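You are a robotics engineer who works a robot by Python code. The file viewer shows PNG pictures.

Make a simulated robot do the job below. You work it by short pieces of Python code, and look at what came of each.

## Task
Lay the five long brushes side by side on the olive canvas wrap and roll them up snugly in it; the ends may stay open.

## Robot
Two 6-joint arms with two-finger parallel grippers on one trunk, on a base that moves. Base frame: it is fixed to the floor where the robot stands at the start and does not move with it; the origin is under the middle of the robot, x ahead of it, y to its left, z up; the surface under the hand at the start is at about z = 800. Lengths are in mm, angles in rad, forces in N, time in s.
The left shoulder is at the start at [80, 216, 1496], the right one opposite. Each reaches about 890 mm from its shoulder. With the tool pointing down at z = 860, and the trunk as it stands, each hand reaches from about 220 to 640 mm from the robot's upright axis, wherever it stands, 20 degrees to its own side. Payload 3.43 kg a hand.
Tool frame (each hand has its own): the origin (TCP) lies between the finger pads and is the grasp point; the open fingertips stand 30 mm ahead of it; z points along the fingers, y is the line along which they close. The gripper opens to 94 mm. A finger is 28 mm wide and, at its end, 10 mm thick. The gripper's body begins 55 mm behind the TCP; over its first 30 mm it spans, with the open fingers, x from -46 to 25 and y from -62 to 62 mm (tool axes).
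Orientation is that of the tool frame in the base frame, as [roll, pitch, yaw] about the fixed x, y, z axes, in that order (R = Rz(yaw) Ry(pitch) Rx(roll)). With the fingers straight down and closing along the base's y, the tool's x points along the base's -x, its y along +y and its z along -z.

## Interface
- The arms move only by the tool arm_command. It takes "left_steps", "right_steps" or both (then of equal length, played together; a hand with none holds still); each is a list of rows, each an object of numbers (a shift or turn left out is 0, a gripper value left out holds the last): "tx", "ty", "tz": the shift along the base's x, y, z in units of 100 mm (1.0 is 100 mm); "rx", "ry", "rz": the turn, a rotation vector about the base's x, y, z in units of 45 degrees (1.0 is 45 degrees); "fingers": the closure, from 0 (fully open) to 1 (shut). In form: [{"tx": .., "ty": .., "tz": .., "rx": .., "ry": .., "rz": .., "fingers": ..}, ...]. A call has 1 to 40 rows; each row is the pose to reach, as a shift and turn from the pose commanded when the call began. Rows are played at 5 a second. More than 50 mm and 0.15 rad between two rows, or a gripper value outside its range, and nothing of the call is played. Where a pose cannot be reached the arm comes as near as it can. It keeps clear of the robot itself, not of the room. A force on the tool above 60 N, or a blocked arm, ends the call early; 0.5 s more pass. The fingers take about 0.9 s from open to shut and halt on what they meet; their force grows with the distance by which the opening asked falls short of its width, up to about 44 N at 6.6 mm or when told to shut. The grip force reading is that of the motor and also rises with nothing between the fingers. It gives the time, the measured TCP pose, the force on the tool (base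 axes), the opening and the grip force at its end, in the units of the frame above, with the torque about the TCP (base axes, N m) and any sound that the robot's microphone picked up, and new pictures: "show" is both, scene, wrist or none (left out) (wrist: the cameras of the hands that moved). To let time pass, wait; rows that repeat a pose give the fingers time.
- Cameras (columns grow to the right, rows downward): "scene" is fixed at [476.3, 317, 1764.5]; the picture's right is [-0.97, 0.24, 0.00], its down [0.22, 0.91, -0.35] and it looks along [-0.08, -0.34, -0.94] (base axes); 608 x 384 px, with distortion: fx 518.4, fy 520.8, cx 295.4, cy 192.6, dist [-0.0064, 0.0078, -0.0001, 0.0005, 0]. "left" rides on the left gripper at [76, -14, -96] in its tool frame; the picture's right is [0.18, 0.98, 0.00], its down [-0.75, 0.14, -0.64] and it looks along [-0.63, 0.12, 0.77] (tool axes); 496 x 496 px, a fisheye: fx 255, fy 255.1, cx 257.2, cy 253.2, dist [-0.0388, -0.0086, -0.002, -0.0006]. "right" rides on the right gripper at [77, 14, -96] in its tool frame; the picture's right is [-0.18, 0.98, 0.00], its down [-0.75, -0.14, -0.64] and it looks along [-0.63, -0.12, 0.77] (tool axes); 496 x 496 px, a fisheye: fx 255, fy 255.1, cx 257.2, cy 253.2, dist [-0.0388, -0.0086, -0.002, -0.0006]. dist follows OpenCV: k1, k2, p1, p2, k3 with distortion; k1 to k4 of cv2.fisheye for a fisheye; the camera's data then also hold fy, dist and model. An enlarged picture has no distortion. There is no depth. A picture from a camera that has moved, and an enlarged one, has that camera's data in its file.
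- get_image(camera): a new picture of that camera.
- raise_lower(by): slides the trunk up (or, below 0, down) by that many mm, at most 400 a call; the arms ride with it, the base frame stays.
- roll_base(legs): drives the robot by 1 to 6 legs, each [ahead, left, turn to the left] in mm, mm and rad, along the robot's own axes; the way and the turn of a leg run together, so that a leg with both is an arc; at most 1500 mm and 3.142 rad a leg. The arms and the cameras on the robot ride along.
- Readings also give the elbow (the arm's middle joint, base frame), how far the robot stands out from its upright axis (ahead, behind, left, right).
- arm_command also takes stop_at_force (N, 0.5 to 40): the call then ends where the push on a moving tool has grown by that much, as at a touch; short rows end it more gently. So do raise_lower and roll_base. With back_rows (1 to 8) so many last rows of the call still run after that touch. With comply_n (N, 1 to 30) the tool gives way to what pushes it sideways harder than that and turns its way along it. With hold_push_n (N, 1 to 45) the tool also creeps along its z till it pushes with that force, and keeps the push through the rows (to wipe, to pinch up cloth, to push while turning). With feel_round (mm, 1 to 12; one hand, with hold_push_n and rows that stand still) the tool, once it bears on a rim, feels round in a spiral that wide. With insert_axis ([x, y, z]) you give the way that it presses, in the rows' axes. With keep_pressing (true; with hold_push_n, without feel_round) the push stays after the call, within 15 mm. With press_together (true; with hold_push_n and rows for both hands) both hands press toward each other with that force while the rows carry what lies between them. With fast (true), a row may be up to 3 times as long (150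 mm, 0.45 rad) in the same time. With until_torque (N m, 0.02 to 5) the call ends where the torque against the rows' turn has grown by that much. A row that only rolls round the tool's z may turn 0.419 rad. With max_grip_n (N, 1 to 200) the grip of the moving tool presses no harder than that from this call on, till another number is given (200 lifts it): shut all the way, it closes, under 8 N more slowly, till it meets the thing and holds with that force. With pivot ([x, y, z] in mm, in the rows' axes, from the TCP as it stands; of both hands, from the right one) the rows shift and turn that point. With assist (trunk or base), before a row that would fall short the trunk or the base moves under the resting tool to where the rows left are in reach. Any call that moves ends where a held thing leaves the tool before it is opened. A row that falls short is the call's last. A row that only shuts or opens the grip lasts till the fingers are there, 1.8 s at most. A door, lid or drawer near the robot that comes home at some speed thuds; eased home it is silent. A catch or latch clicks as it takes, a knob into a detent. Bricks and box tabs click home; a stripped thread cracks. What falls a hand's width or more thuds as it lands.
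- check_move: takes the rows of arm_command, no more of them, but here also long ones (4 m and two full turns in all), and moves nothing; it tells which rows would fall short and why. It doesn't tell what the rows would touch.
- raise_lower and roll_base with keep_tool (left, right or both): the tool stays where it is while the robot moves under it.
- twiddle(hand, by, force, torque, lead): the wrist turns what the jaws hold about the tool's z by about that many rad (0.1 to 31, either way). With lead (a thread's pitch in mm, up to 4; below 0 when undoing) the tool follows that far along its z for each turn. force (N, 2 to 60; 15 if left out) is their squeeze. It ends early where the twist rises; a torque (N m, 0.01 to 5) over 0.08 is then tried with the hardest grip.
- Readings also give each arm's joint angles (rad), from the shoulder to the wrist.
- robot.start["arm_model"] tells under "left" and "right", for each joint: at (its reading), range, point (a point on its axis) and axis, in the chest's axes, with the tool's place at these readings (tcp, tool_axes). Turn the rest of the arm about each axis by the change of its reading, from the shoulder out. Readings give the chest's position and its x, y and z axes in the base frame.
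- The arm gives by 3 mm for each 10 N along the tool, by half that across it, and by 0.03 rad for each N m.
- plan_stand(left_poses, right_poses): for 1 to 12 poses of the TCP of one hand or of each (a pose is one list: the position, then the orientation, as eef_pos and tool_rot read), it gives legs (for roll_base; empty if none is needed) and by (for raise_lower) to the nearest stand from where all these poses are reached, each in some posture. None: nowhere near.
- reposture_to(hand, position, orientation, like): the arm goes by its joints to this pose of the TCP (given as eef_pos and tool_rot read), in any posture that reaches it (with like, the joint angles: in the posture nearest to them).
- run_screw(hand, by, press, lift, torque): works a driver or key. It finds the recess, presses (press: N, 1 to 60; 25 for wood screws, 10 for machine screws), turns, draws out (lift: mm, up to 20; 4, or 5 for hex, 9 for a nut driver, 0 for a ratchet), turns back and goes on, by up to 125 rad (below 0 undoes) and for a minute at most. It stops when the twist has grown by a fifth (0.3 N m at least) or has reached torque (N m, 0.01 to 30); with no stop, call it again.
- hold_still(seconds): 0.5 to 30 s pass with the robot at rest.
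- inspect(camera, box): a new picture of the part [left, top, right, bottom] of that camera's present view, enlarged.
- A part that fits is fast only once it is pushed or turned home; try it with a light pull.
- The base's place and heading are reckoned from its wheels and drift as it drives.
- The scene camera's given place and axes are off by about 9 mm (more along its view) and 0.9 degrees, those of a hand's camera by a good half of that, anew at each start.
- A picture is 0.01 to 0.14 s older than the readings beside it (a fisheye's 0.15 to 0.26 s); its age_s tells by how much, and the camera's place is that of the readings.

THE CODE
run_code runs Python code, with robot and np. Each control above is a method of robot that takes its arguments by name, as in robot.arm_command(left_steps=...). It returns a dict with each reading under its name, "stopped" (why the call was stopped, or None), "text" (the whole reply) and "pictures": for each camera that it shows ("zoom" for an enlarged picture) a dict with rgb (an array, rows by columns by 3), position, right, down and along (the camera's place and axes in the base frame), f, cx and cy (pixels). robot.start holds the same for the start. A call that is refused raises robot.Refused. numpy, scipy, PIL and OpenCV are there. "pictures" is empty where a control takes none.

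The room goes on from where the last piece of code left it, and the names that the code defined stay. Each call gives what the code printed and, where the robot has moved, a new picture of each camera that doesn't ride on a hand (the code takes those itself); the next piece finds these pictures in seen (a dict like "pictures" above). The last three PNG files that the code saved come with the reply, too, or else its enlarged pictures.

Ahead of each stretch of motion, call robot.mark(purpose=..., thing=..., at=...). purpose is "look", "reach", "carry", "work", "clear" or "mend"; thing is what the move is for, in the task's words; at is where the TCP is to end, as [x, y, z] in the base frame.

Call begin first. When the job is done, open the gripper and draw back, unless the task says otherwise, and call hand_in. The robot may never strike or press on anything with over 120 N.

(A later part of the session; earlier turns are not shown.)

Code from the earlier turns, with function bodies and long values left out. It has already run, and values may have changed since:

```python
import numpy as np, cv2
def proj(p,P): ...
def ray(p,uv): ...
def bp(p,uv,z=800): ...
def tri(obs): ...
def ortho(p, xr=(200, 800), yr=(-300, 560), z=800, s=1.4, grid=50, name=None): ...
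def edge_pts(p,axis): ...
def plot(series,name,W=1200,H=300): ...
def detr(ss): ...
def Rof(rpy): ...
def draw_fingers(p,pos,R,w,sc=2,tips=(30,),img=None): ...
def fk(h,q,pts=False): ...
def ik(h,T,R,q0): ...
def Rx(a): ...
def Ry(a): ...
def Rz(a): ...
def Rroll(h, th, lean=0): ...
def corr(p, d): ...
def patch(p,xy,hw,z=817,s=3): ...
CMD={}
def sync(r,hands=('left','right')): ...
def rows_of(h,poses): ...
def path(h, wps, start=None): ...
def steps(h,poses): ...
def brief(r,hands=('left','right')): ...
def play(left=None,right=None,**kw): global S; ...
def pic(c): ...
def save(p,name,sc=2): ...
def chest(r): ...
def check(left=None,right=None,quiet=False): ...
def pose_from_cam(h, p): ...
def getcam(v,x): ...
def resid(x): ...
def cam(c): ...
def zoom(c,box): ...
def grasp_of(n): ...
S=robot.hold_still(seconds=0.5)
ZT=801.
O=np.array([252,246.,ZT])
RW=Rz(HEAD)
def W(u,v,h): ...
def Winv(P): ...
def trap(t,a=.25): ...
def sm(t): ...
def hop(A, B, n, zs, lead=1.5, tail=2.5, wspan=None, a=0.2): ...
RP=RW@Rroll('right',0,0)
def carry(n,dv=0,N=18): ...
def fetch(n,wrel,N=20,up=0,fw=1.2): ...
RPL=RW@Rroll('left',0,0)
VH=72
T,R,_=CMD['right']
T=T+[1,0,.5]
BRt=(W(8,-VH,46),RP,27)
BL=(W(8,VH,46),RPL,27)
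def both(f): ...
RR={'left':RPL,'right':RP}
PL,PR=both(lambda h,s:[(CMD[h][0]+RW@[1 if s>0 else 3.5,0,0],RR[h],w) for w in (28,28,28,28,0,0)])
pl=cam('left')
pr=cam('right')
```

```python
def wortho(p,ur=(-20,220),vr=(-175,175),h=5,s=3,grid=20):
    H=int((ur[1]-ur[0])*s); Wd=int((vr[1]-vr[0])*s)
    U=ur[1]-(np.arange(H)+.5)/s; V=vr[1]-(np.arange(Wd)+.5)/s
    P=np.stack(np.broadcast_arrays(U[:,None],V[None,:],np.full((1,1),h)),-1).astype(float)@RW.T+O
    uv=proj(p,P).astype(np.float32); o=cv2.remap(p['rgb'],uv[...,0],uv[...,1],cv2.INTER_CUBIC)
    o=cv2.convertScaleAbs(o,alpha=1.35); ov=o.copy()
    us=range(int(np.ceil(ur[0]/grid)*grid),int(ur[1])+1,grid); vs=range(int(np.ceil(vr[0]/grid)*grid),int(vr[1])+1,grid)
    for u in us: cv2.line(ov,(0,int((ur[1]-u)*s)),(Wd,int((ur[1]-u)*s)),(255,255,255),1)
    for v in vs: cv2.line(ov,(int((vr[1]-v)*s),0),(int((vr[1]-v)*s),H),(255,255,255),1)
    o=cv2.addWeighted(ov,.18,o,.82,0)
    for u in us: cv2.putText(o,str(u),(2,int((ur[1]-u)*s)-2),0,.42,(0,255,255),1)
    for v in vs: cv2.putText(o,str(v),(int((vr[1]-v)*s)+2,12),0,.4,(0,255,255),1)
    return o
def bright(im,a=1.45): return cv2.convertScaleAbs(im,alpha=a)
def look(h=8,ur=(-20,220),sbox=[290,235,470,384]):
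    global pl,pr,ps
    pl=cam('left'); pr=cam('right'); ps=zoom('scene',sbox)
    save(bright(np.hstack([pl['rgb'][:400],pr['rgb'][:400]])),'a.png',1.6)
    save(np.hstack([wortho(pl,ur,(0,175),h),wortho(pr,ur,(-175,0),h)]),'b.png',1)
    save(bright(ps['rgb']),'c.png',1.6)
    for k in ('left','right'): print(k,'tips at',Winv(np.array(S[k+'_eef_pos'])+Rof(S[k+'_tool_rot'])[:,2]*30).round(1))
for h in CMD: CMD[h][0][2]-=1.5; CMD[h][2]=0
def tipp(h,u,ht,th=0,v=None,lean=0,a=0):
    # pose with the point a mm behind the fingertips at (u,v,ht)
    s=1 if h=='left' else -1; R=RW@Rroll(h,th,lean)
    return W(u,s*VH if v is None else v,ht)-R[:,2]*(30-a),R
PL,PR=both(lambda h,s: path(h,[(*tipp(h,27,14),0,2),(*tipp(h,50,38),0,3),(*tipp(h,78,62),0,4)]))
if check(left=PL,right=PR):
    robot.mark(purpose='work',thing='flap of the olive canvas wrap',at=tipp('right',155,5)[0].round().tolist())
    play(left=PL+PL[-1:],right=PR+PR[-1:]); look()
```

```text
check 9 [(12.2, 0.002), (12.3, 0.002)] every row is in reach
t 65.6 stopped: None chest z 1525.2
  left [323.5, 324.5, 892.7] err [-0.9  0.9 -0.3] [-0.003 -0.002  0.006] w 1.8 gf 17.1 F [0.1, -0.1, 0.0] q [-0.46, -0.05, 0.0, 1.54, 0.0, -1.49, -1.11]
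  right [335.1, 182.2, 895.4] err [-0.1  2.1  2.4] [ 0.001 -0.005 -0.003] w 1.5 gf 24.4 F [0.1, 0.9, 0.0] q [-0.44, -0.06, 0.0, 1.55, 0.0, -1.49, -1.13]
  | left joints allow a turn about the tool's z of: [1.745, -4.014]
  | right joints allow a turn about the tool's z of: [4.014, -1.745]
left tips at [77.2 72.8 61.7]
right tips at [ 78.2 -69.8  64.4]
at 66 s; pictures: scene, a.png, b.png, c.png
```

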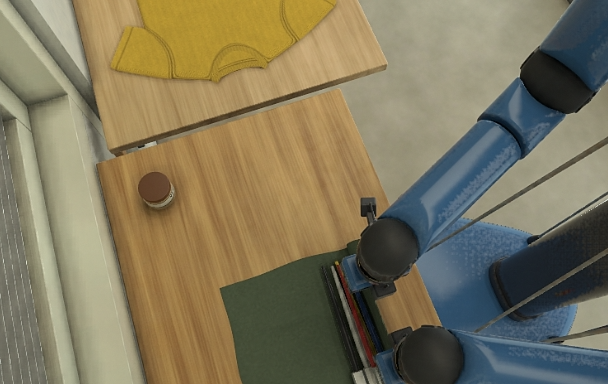

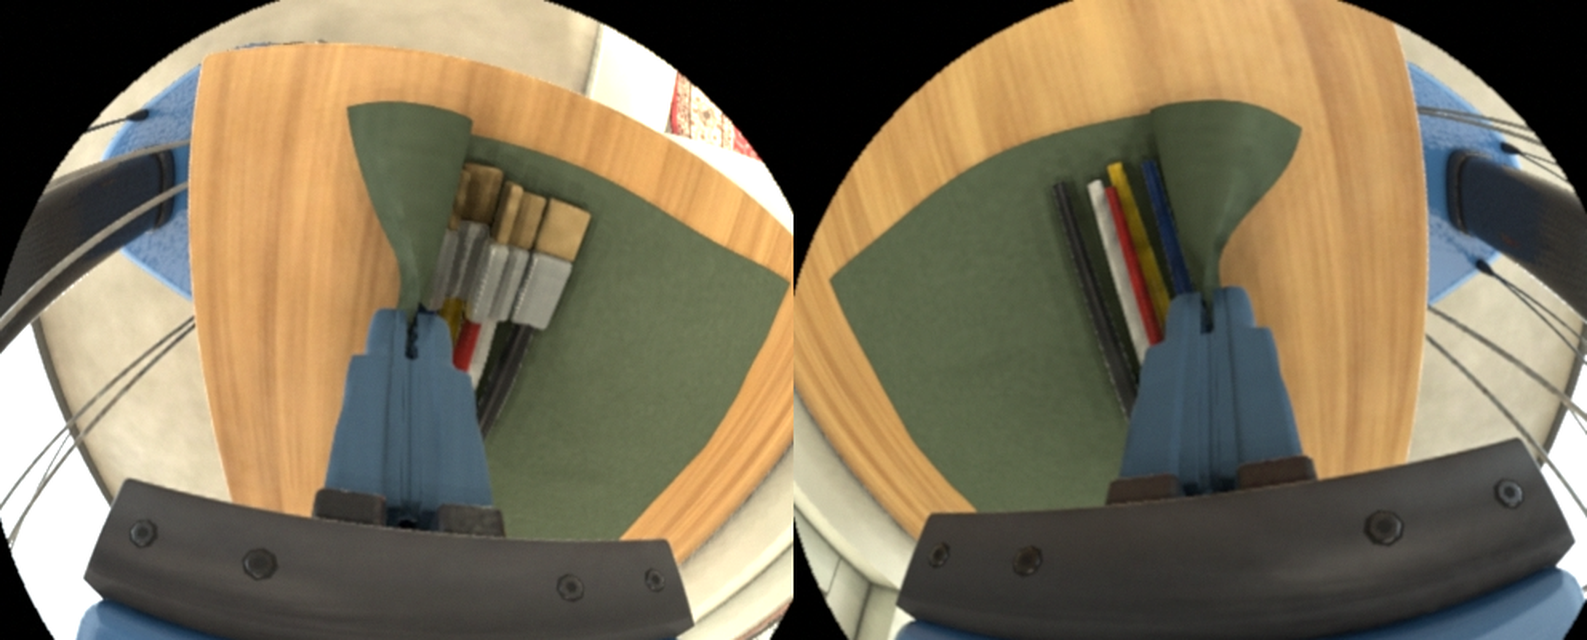

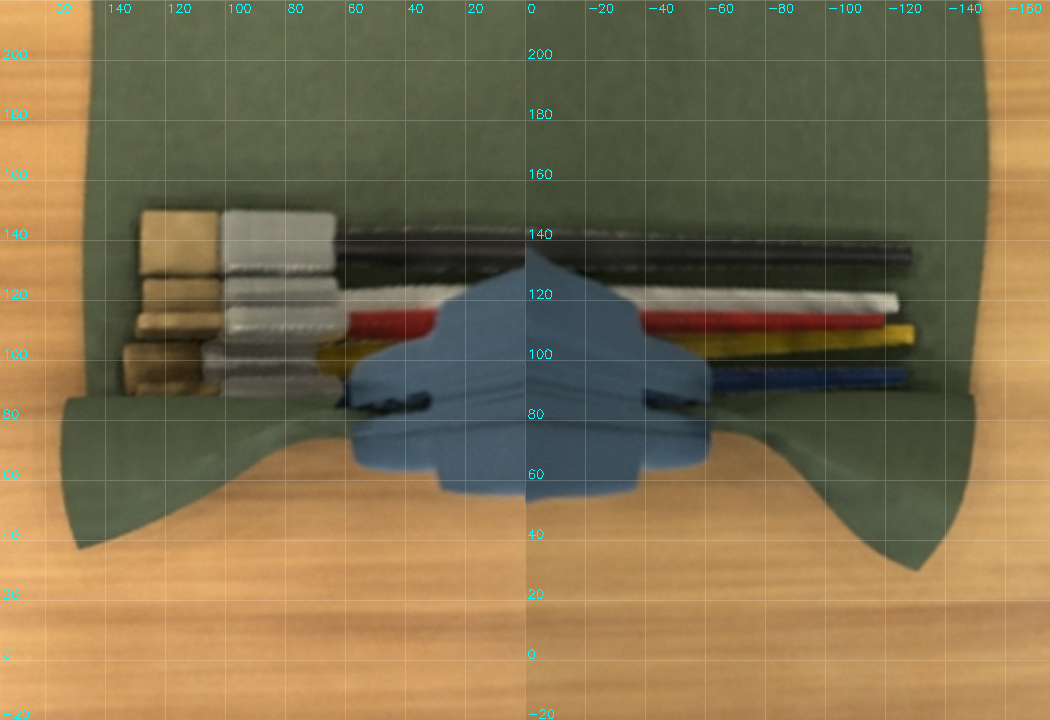

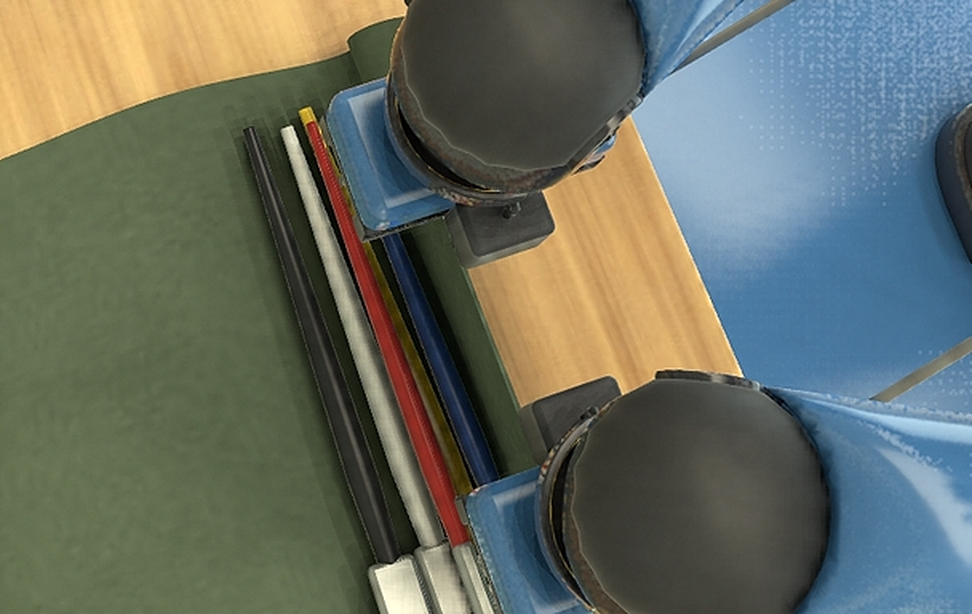

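```python
PL,PR=both(lambda h,s: path(h,[(*tipp(h,99,84,th=8),0,4)]))
if check(left=PL,right=PR):
    play(left=PL+PL[-1:],right=PR+PR[-1:]); look(h=10)
```

```text
check 4 [(11.4, 0.048), (11.4, 0.048)] every row is in reach
t 67.9 stopped: None chest z 1525.3
  left [348.5, 325.8, 914.0] err [-1.   0.3 -0.7] [-0.001  0.004  0.008] w 1.8 gf 17.5 F [-0.6, -1.0, -0.7] q [-0.4, 0.08, 0.0, 1.45, 0.06, -1.66, -1.17]
  right [358.7, 183.9, 916.7] err [-1.6  2.   2. ] [-0.006 -0.003 -0.001] w 1.5 gf 24.3 F [-0.2, 1.9, 0.5] q [-0.38, 0.07, 0.0, 1.47, 0.05, -1.67, -1.19]
  | left joints allow a turn about the tool's z of: [1.745, -4.014]
  | right joints allow a turn about the tool's z of: [4.189, -1.745]
left tips at [97.9 72.3 83.3]
right tips at [ 97.7 -70.1  86. ]
at 68 s; pictures: scene, a.png, b.png, c.png
```

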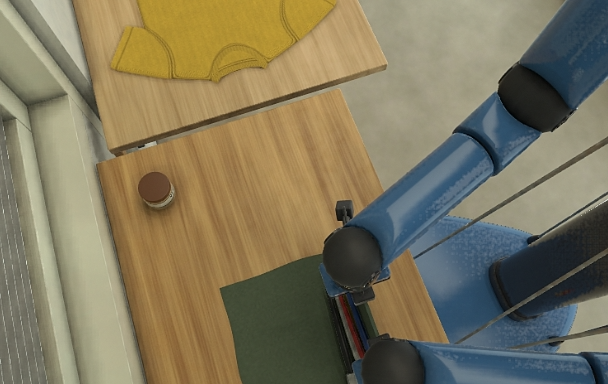

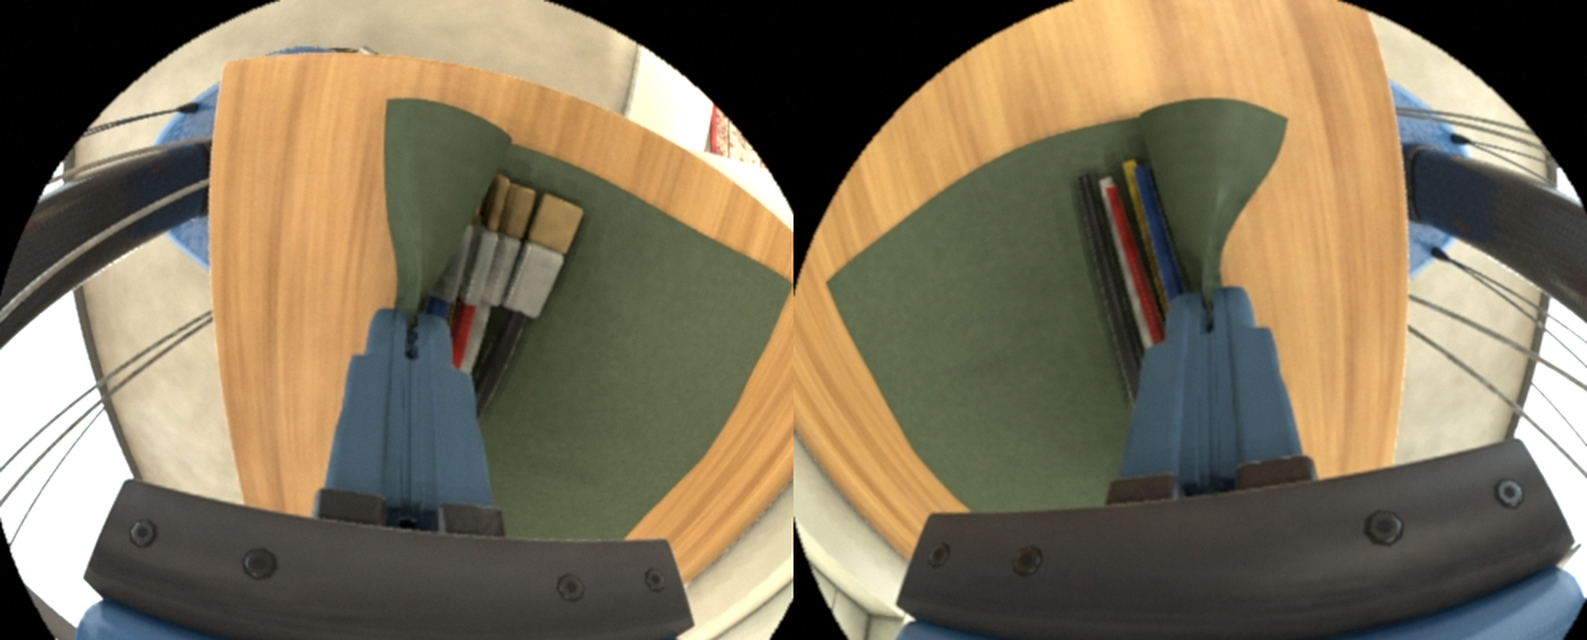

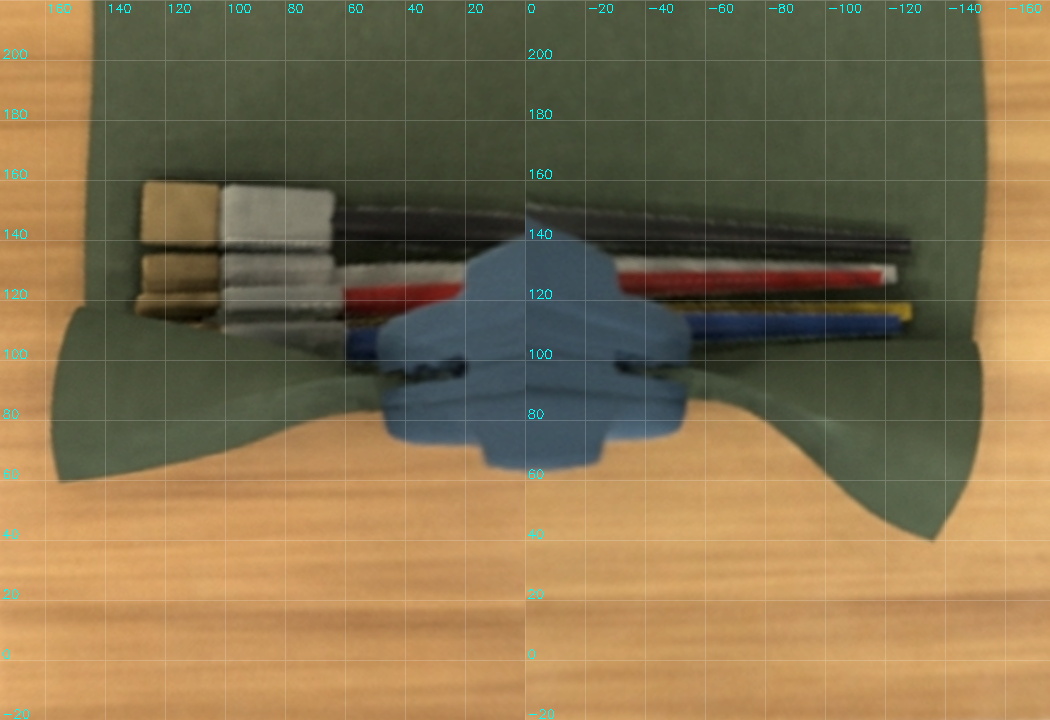

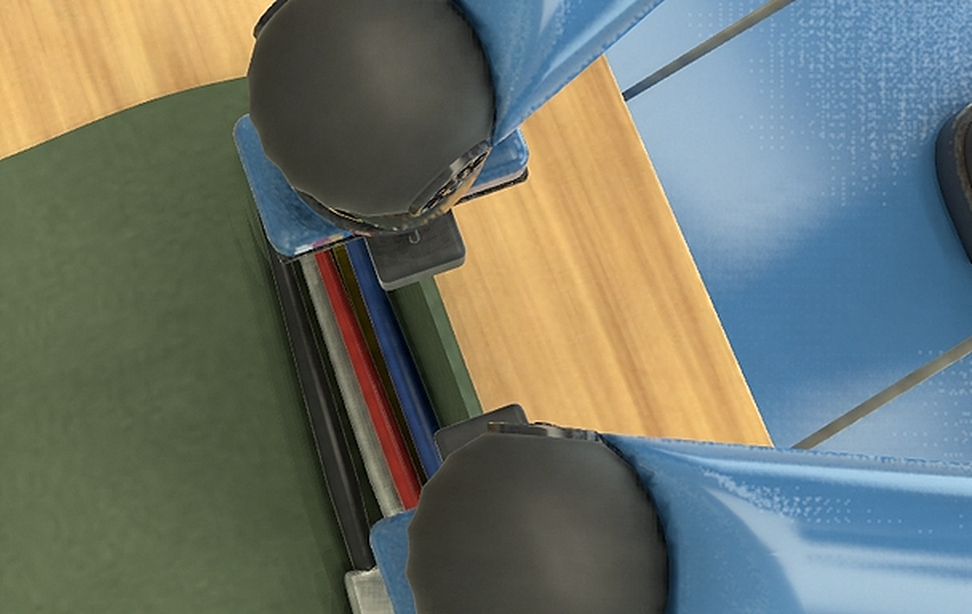

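```python
PL=path('left',[(*tipp('left',134,75,th=13),0,3),(*tipp('left',161,47,th=17),0,3),(*tipp('left',168,13,th=20),0,4)])
PR=path('right',[(*tipp('right',134,72,th=13),0,3),(*tipp('right',160,43,th=17),0,3),(*tipp('right',164,6,th=20),0,4)])
if check(left=PL,right=PR):
    play(left=PL+PL[-1:],right=PR+PR[-1:]); look(h=12,ur=(60,260),sbox=[260,235,440,384])
```

```text
check 10 [(16.1, 0.036), (16.4, 0.036)] left hand would fall short: row 9, 10 (row 9: the arm is stretched; short by 6.0 mm and 0.0 rad; the last pose is in reach with the trunk moved by -100.0 mm; with assist the robot looks for a place from which the rows are in reach)
right hand would fall short: row 9, 10 (row 9: the arm is stretched; short by 7.0 mm and 0.0 rad; the last pose is in reach with the trunk moved by -100.0 mm; with assist the robot looks for a place from which the rows are in reach)
at 71 s; pictures: scene
```

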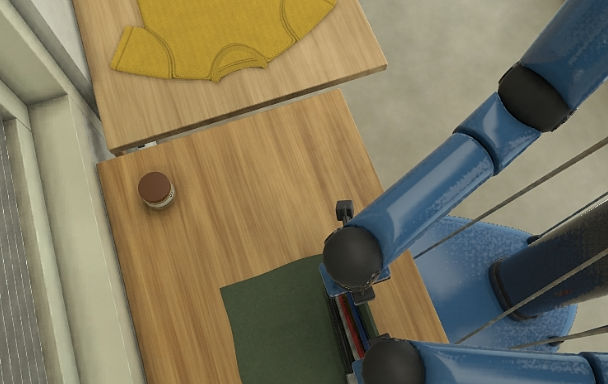

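```python
c0,Rc=chest(S)
def ikw(h,T,R,dz=0,q0=None):
    return ik(h,Rc.T@(T-c0-[0,0,dz]),Rc.T@R,q0 if q0 is not None else S[h+'_joint angles'])
for dz in (-40,-60,-80,-100):
    print('dz',dz)
    for nm,args in [('now',(99,84,8)),('flap20',(168,13,20)),('flap12',(168,13,12))]:
        q,e=ikw('left',*tipp('left',*args),dz); print('  ',nm,round(e,1),q[[3,5]].round(2),end='')
    print()
    for u in (50,70,90,110):
        out=[]
        for th in (-58,20,35,45,55):
            q,e=ikw('right',*tipp('right',u,42,th,v=-45,lean=8,a=14),dz); out.append(f'{th}:{e:.0f}/{q[3]:.2f}/{q[5]:.2f}')
        print('   u',u,out)
```

```text
dz -40
   now 0.0 [ 1.6  -1.79]   flap20 0.0 [ 0.73 -1.55]   flap12 0.0 [ 0.97 -1.52]
   u 50 ['-58:0/1.52/-0.68', '20:0/1.40/-1.72', '35:0/1.13/-1.85', '45:0/0.87/-1.90', '55:0/0.37/-1.81']
   u 70 ['-58:0/1.50/-0.61', '20:0/1.33/-1.71', '35:0/1.04/-1.83', '45:0/0.74/-1.86', '55:8/0.22/-1.74']
   u 90 ['-58:0/1.48/-0.55', '20:0/1.26/-1.70', '35:0/0.93/-1.81', '45:0/0.56/-1.79', '55:18/0.22/-1.73']
   u 110 ['-58:0/1.45/-0.50', '20:0/1.18/-1.68', '35:0/0.81/-1.77', '45:3/0.22/-1.63', '55:28/0.22/-1.72']
dz -60
   now 0.0 [ 1.66 -1.85]   flap20 0.0 [ 0.87 -1.64]   flap12 0.0 [ 1.07 -1.6 ]
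   u 50 ['-58:0/1.61/-0.71', '20:0/1.48/-1.78', '35:0/1.22/-1.92', '45:0/0.99/-1.98', '55:0/0.66/-1.98']
   u 70 ['-58:0/1.59/-0.64', '20:0/1.41/-1.78', '35:0/1.14/-1.91', '45:0/0.88/-1.95', '55:0/0.42/-1.88']
   u 90 ['-58:0/1.57/-0.58', '20:0/1.34/-1.77', '35:0/1.05/-1.88', '45:0/0.75/-1.91', '55:7/0.22/-1.78']
   u 110 ['-58:0/1.54/-0.53', '20:0/1.27/-1.75', '35:0/0.94/-1.85', '45:0/0.56/-1.83', '55:18/0.22/-1.77']
dz -80
   now 0.0 [ 1.72 -1.91]   flap20 0.0 [ 0.98 -1.72]   flap12 0.0 [ 1.16 -1.67]
   u 50 ['-58:0/1.69/-0.73', '20:0/1.55/-1.84', '35:0/1.31/-1.99', '45:10/1.07/-2.01', '55:12/0.68/-2.01']
   u 70 ['-58:0/1.67/-0.66', '20:0/1.49/-1.84', '35:0/1.23/-1.97', '45:5/0.98/-2.01', '55:3/0.63/-2.01']
   u 90 ['-58:0/1.65/-0.61', '20:0/1.42/-1.83', '35:0/1.14/-1.96', '45:0/0.89/-1.99', '55:0/0.43/-1.93']
   u 110 ['-58:0/1.62/-0.56', '20:0/1.35/-1.82', '35:0/1.04/-1.93', '45:0/0.75/-1.95', '55:7/0.22/-1.82']
dz -100
   now 0.0 [ 1.77 -1.97]   flap20 0.0 [ 1.07 -1.8 ]   flap12 0.0 [ 1.24 -1.74]
   u 50 ['-58:0/1.77/-0.76', '20:0/1.62/-1.90', '35:10/1.38/-2.01', '45:26/1.14/-2.01', '55:28/0.58/-2.01']
   u 70 ['-58:0/1.75/-0.70', '20:0/1.56/-1.90', '35:7/1.30/-2.01', '45:21/1.03/-2.01', '55:18/0.54/-2.01']
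   u 90 ['-58:0/1.73/-0.64', '20:0/1.49/-1.89', '35:4/1.22/-2.01', '45:14/0.92/-2.01', '55:8/0.52/-2.01']
   u 110 ['-58:0/1.71/-0.60', '20:0/1.42/-1.88', '35:0/1.14/-2.00', '45:5/0.83/-2.01', '55:0/0.41/-1.96']
at 71 s; pictures: none, as the robot has not moved
```

```python
S=robot.raise_lower(by=-58,keep_tool='both'); brief(S)
look(h=10)
```

```text
t 72.2 stopped: None chest z 1468.3
  left [348.0, 325.7, 913.6] err [-1.5  0.2 -1.1] [-0.001  0.002  0.008] w 1.8 gf 16.5 F [-0.3, -1.4, -0.3] q [-0.4, 0.07, 0.0, 1.64, 0.06, -1.84, -1.15]
  right [360.1, 182.7, 916.2] err [-0.2  0.8  1.5] [-0.006 -0.003 -0.001] w 1.5 gf 23.7 F [0.7, 0.7, -0.4] q [-0.38, 0.06, 0.0, 1.66, 0.05, -1.84, -1.18]
left tips at [97.5 72.2 82.9]
right tips at [ 99.  -71.4  85.5]
at 72 s; pictures: scene, a.png, b.png, c.png
```

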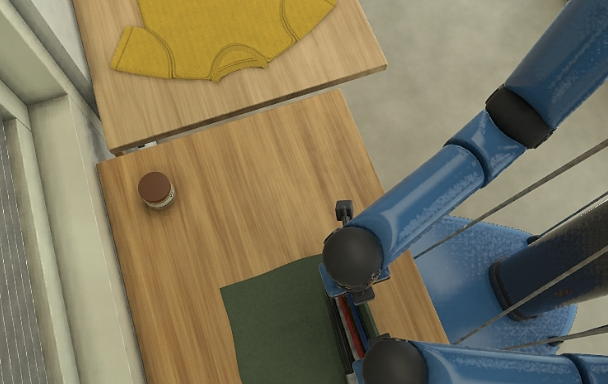

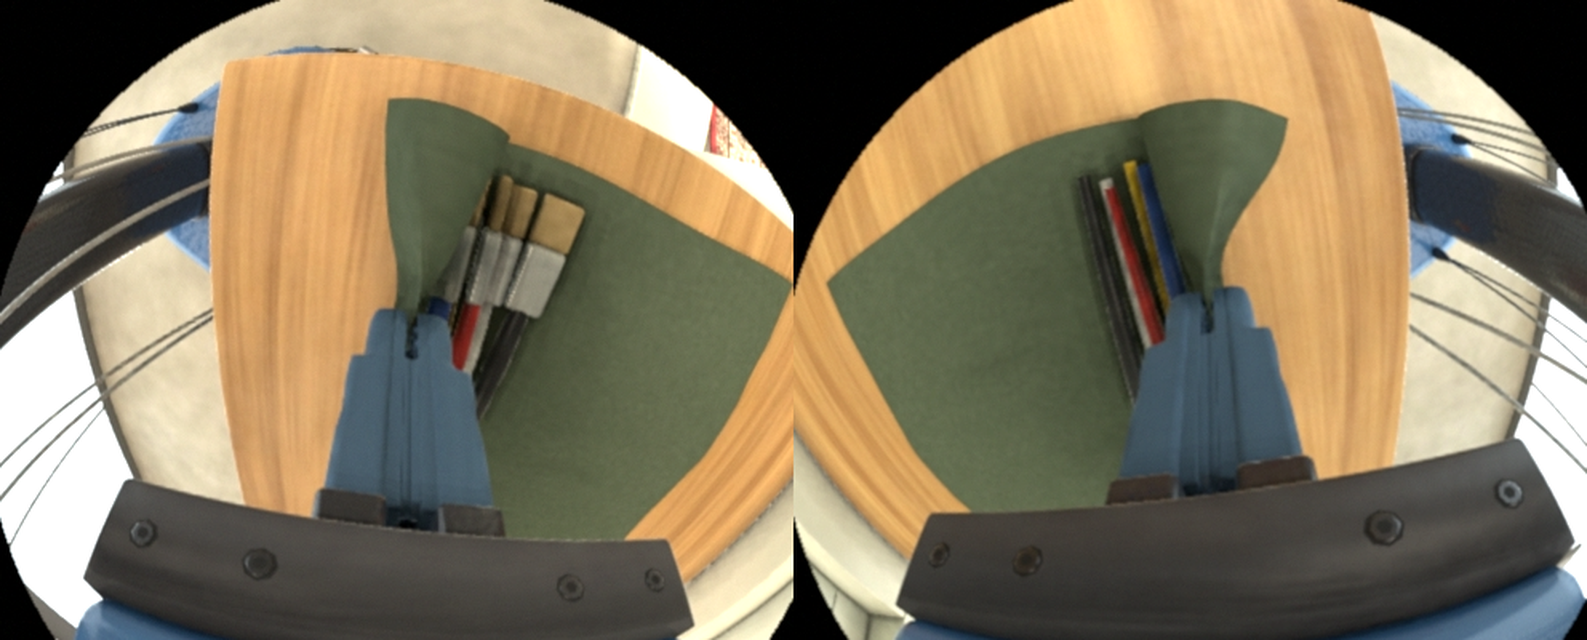

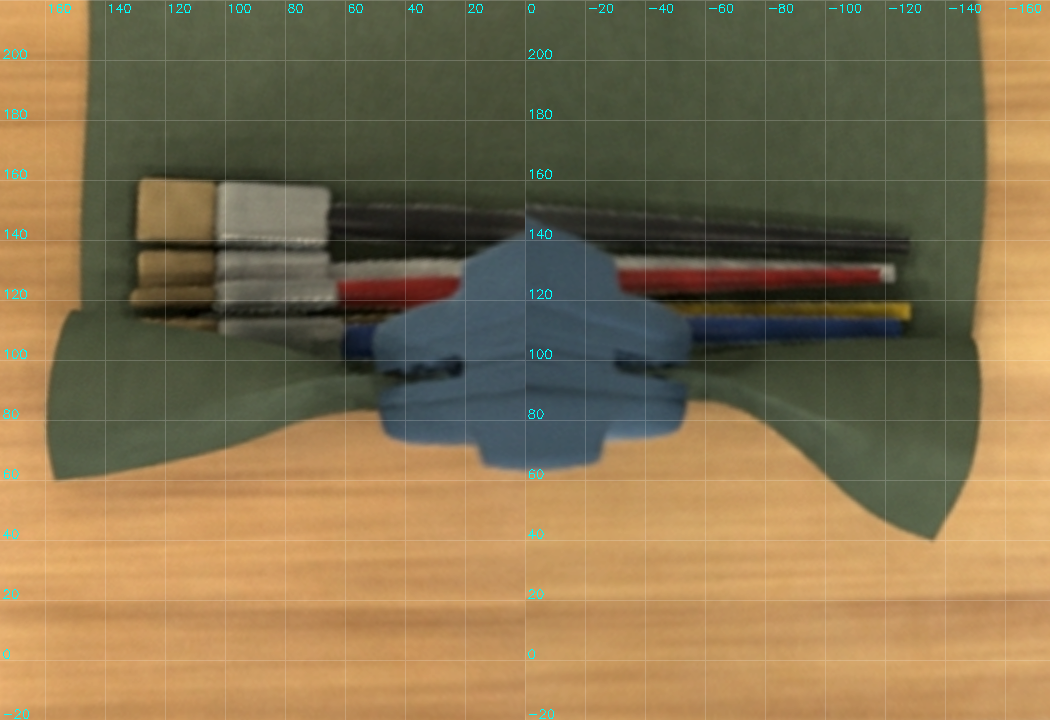

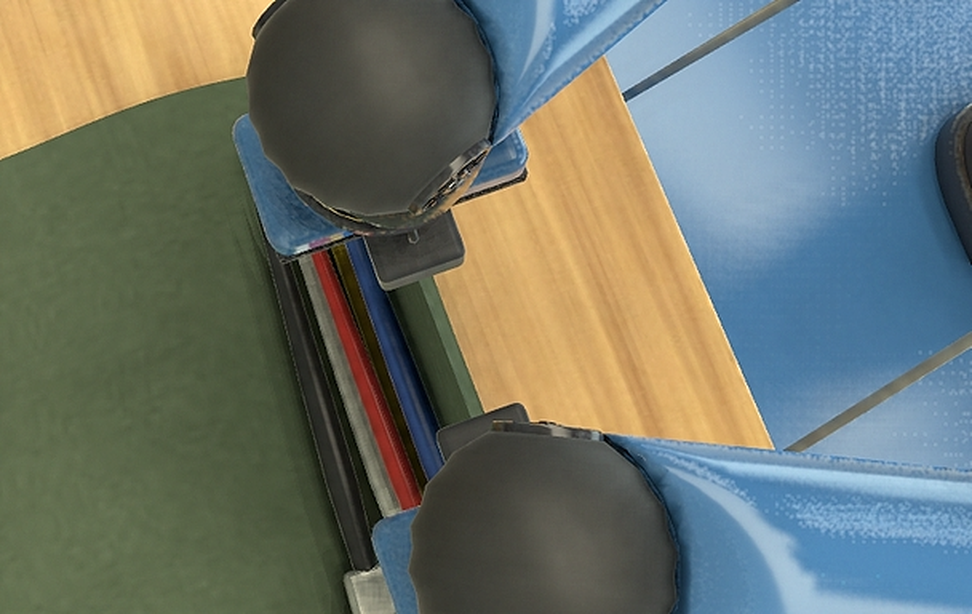

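```python
PL=path('left',[(*tipp('left',134,75,th=13),0,3),(*tipp('left',161,47,th=17),0,3),(*tipp('left',169,14,th=20),0,4)])
PR=path('right',[(*tipp('right',134,72,th=13),0,3),(*tipp('right',160,43,th=17),0,3),(*tipp('right',165,6,th=20),0,4)])
if check(left=PL,right=PR):
    robot.mark(purpose='work',thing='flap of the olive canvas wrap',at=PR[-1][0].round().tolist())
    play(left=PL+PL[-1:],right=PR+PR[-1:]); look(h=12,ur=(60,260),sbox=[260,235,440,384])
```

```text
check 10 [(16.1, 0.036), (16.4, 0.036)] every row is in reach
t 74.8 stopped: None chest z 1468.3
  left [424.2, 331.6, 841.9] err [-1.2  0.4 -1.3] [-0.002  0.001  0.009] w 1.8 gf 17.6 F [0.4, -2.8, -0.4] q [-0.3, 0.48, 0.0, 0.79, 0.11, -1.6, -1.28]
  right [430.5, 186.8, 836.2] err [-1.7 -0.5  1. ] [ 0.002 -0.004 -0.004] w 1.5 gf 24.3 F [0.0, 2.3, 0.9] q [-0.29, 0.45, 0.0, 0.81, 0.1, -1.6, -1.29]
  | left joints allow a turn about the tool's z of: [1.745, -4.189]
  | right joints allow a turn about the tool's z of: [4.189, -1.571]
left tips at [167.8  72.3  12.7]
right tips at [163.4 -72.3   7. ]
at 75 s; pictures: scene, a.png, b.png, c.png
```

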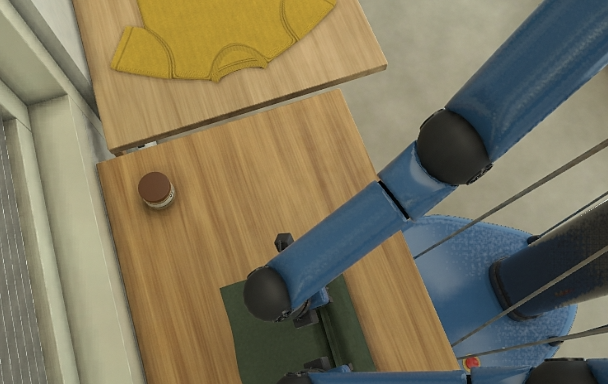

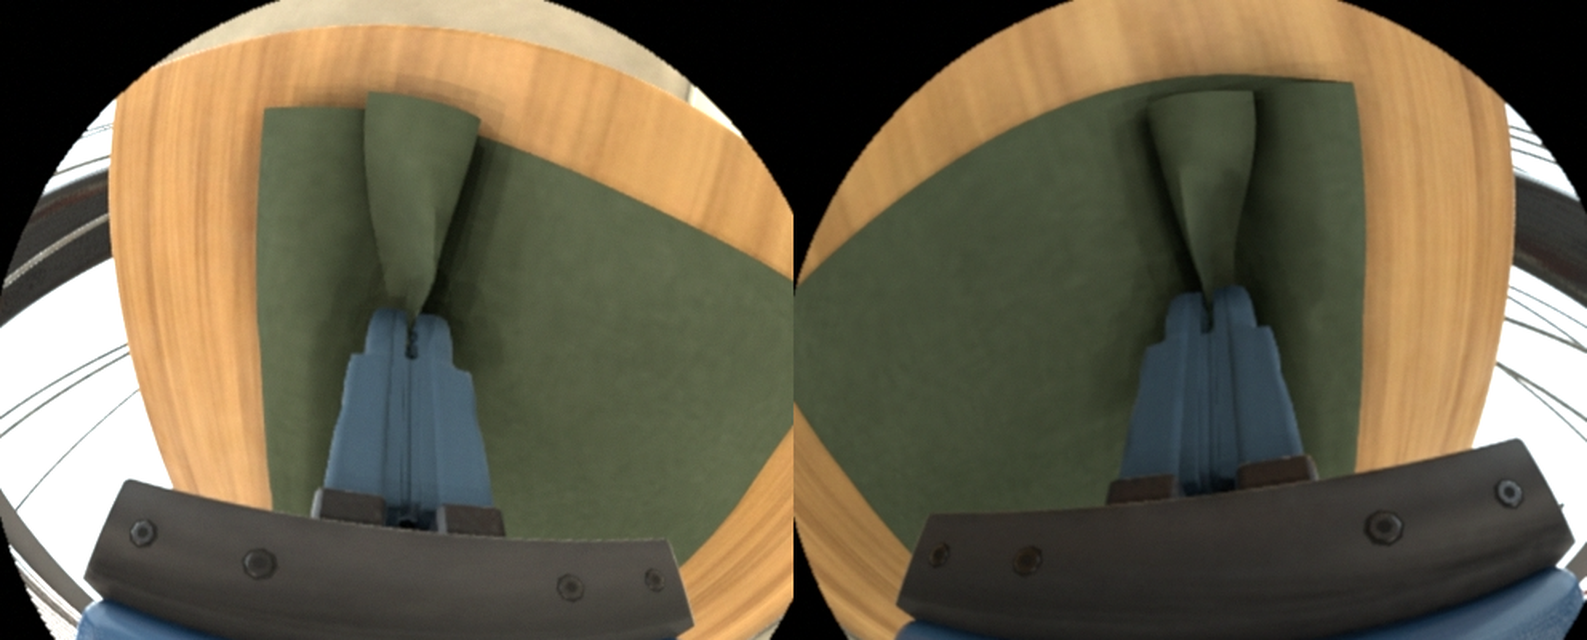

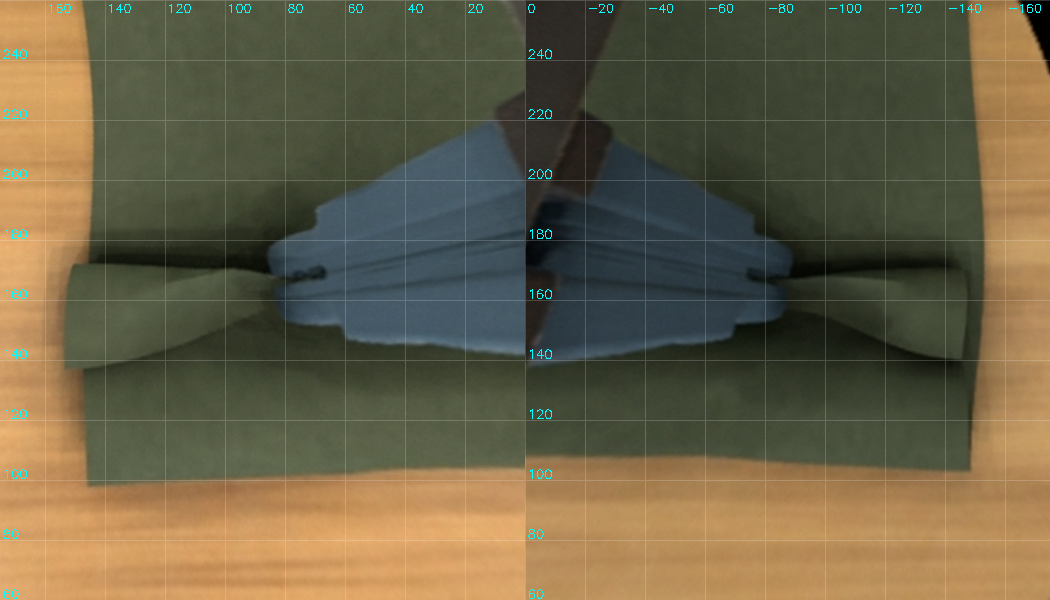

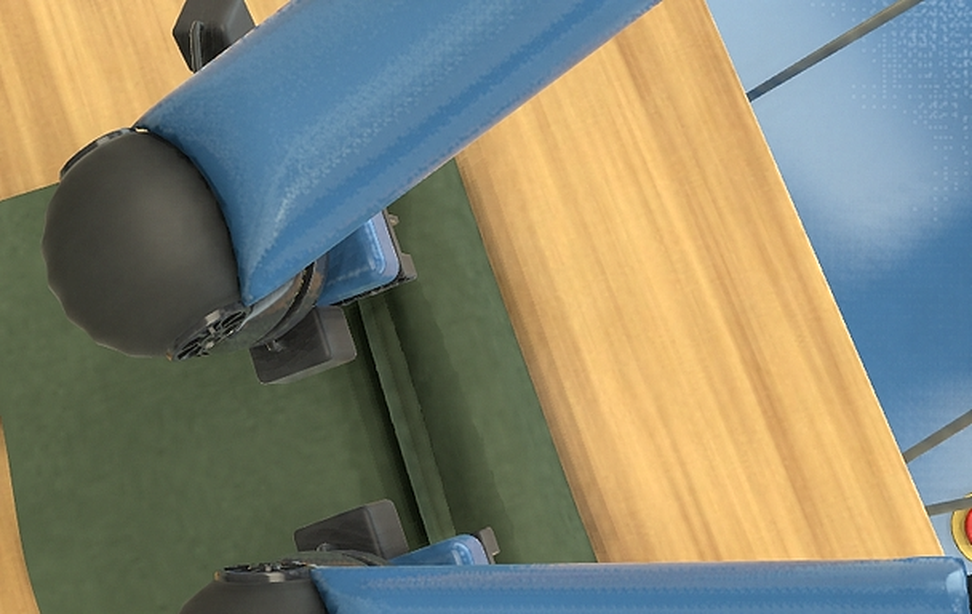

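```python
def fing(h,side,u,ht,th,w,v=None,lean=0):
    # pose that puts the inner tip edge of the back (-1) or front (+1) finger at (u,ht)
    T,R=tipp(h,u,ht,th,v,lean); f=RW@np.array([np.cos(np.radians(th)),0,-np.sin(np.radians(th))])
    return T-side*f*w/2,R,w
PL=[fing('left',-1,168,ht,th,w) for th,w,ht in [(15,8,13),(9,18,12),(3,30,11),(-2,40,10),(-5,46,10),(-5,46,10)]]
PR=[fing('right',-1,164,ht,th,w) for th,w,ht in [(15,8,6),(9,18,6),(3,30,5.5),(-2,40,5),(-5,46,5),(-5,46,5)]]
if check(left=PL,right=PR):
    play(left=PL+PL[-1:],right=PR+PR[-1:]); look(h=8,ur=(60,260),sbox=[260,235,440,384])
```

```text
check 6 [(3.0, 0.105), (3.0, 0.105)] every row is in reach
t 76.3 stopped: None chest z 1468.3
  left [434.1, 333.8, 844.9] err [-0.3  1.9  2. ] [-0.007  0.005 -0.001] w 45.7 gf 0.2 F [-0.7, 0.0, 6.7] q [-0.36, 0.2, 0.0, 1.26, -0.02, -1.39, -1.21]
  right [441.1, 188.6, 838.4] err [-0.1  0.6  0.5] [ 0.    -0.001 -0.006] w 45.8 gf 0.2 F [0.7, 0.0, -0.1] q [-0.34, 0.18, 0.0, 1.27, -0.03, -1.37, -1.22]
  | left joints allow a turn about the tool's z of: [1.745, -4.189]
  | right joints allow a turn about the tool's z of: [4.189, -1.745]
left tips at [190.6  73.7  14. ]
right tips at [186.9 -71.4   7.5]
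at 77 s; pictures: scene, a.png, b.png, c.png
```

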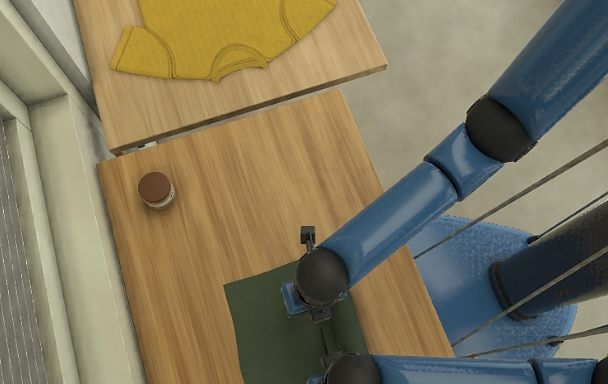

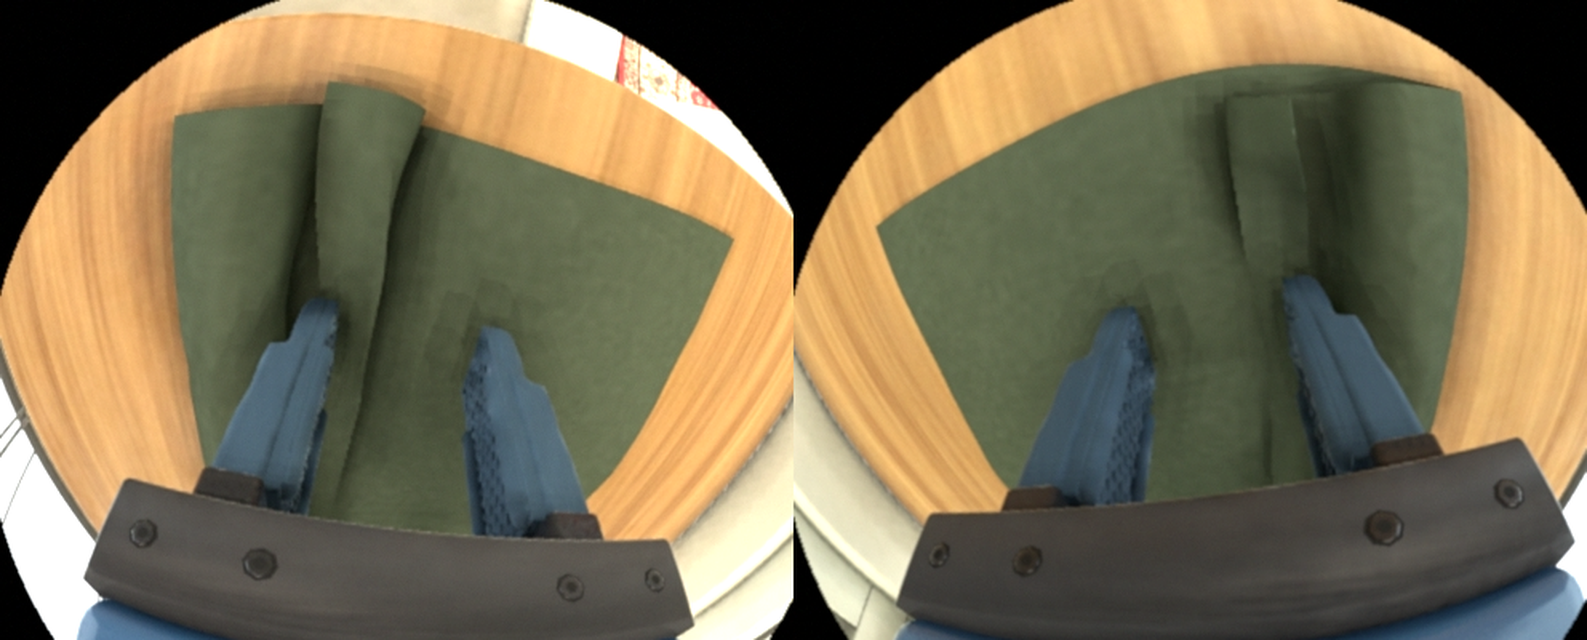

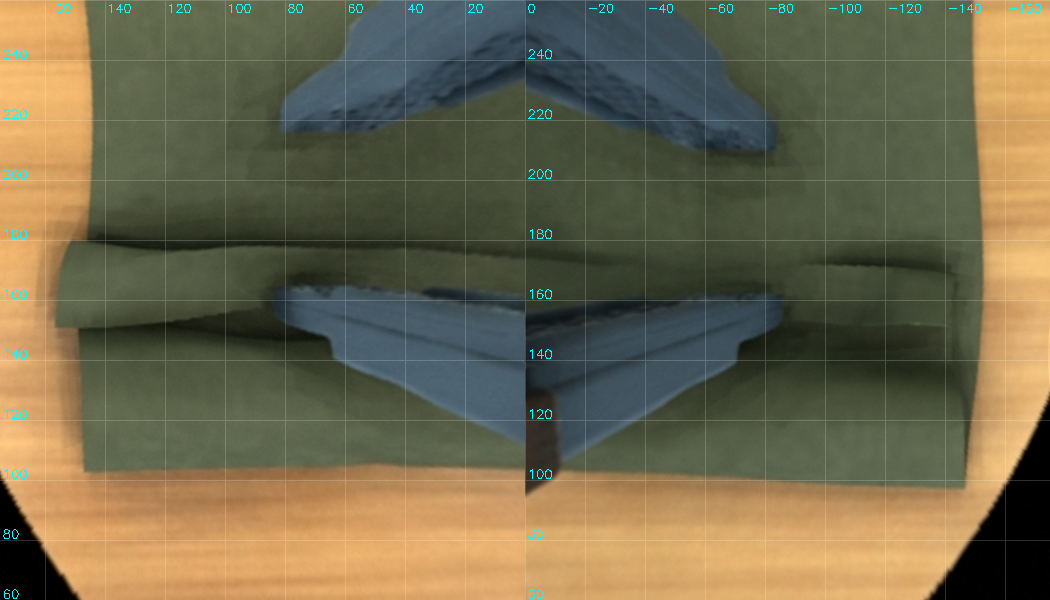

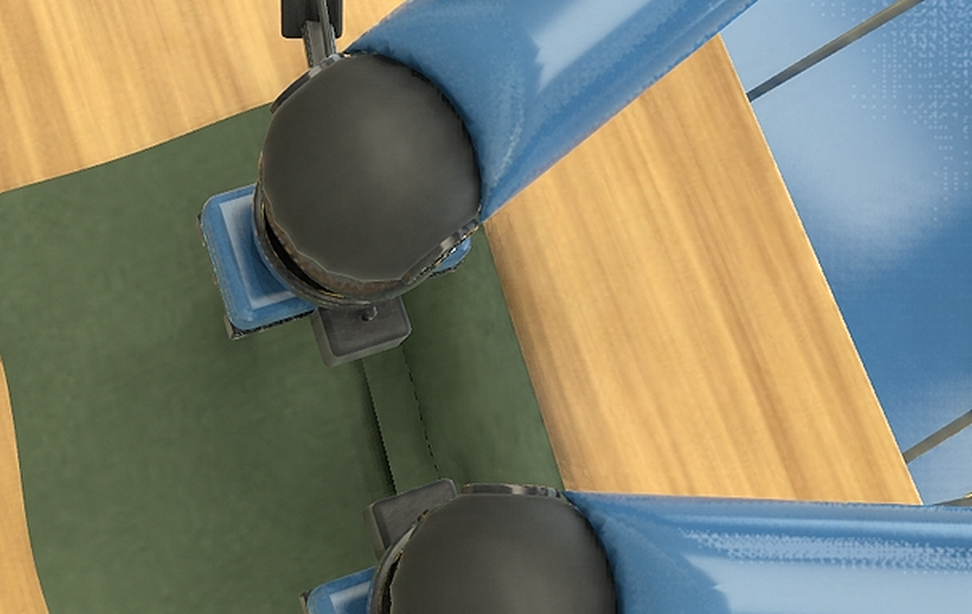

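```python
VL=45
PL=path('left',[(*tipp('left',190,32,-4,v=69,lean=1),52,2),(*tipp('left',160,42,-2,v=57,lean=3),72,3),(*tipp('left',133,32,-1,v=VL,lean=4),76,3),(*tipp('left',131,5.5,-1,v=VL,lean=4),74,4)])
if check(left=PL):
    robot.mark(purpose='reach',thing='brushes in the olive canvas wrap',at=PL[-1][0].round().tolist())
    play(left=PL+PL[-1:]); look(h=8,ur=(60,260),sbox=[260,235,440,384])
```

```text
check 12 [(13.0, 0.018)] every row is in reach
t 80.5 stopped: None chest z 1468.4
  left [381.1, 302.4, 842.1] err [ 2.5 -0.3  5.7] [ 0.005 -0.02   0.007] w 74.9 gf 2.1 F [2.4, 1.1, 11.7] q [-0.43, 0.09, 0.0, 1.4, 0.04, -1.42, -1.14]
  | left joints allow a turn about the tool's z of: [1.745, -4.014]
left tips at [134.1  44.6  11.2]
right tips at [186.8 -71.4   7.5]
at 81 s; pictures: scene, a.png, b.png, c.png
```

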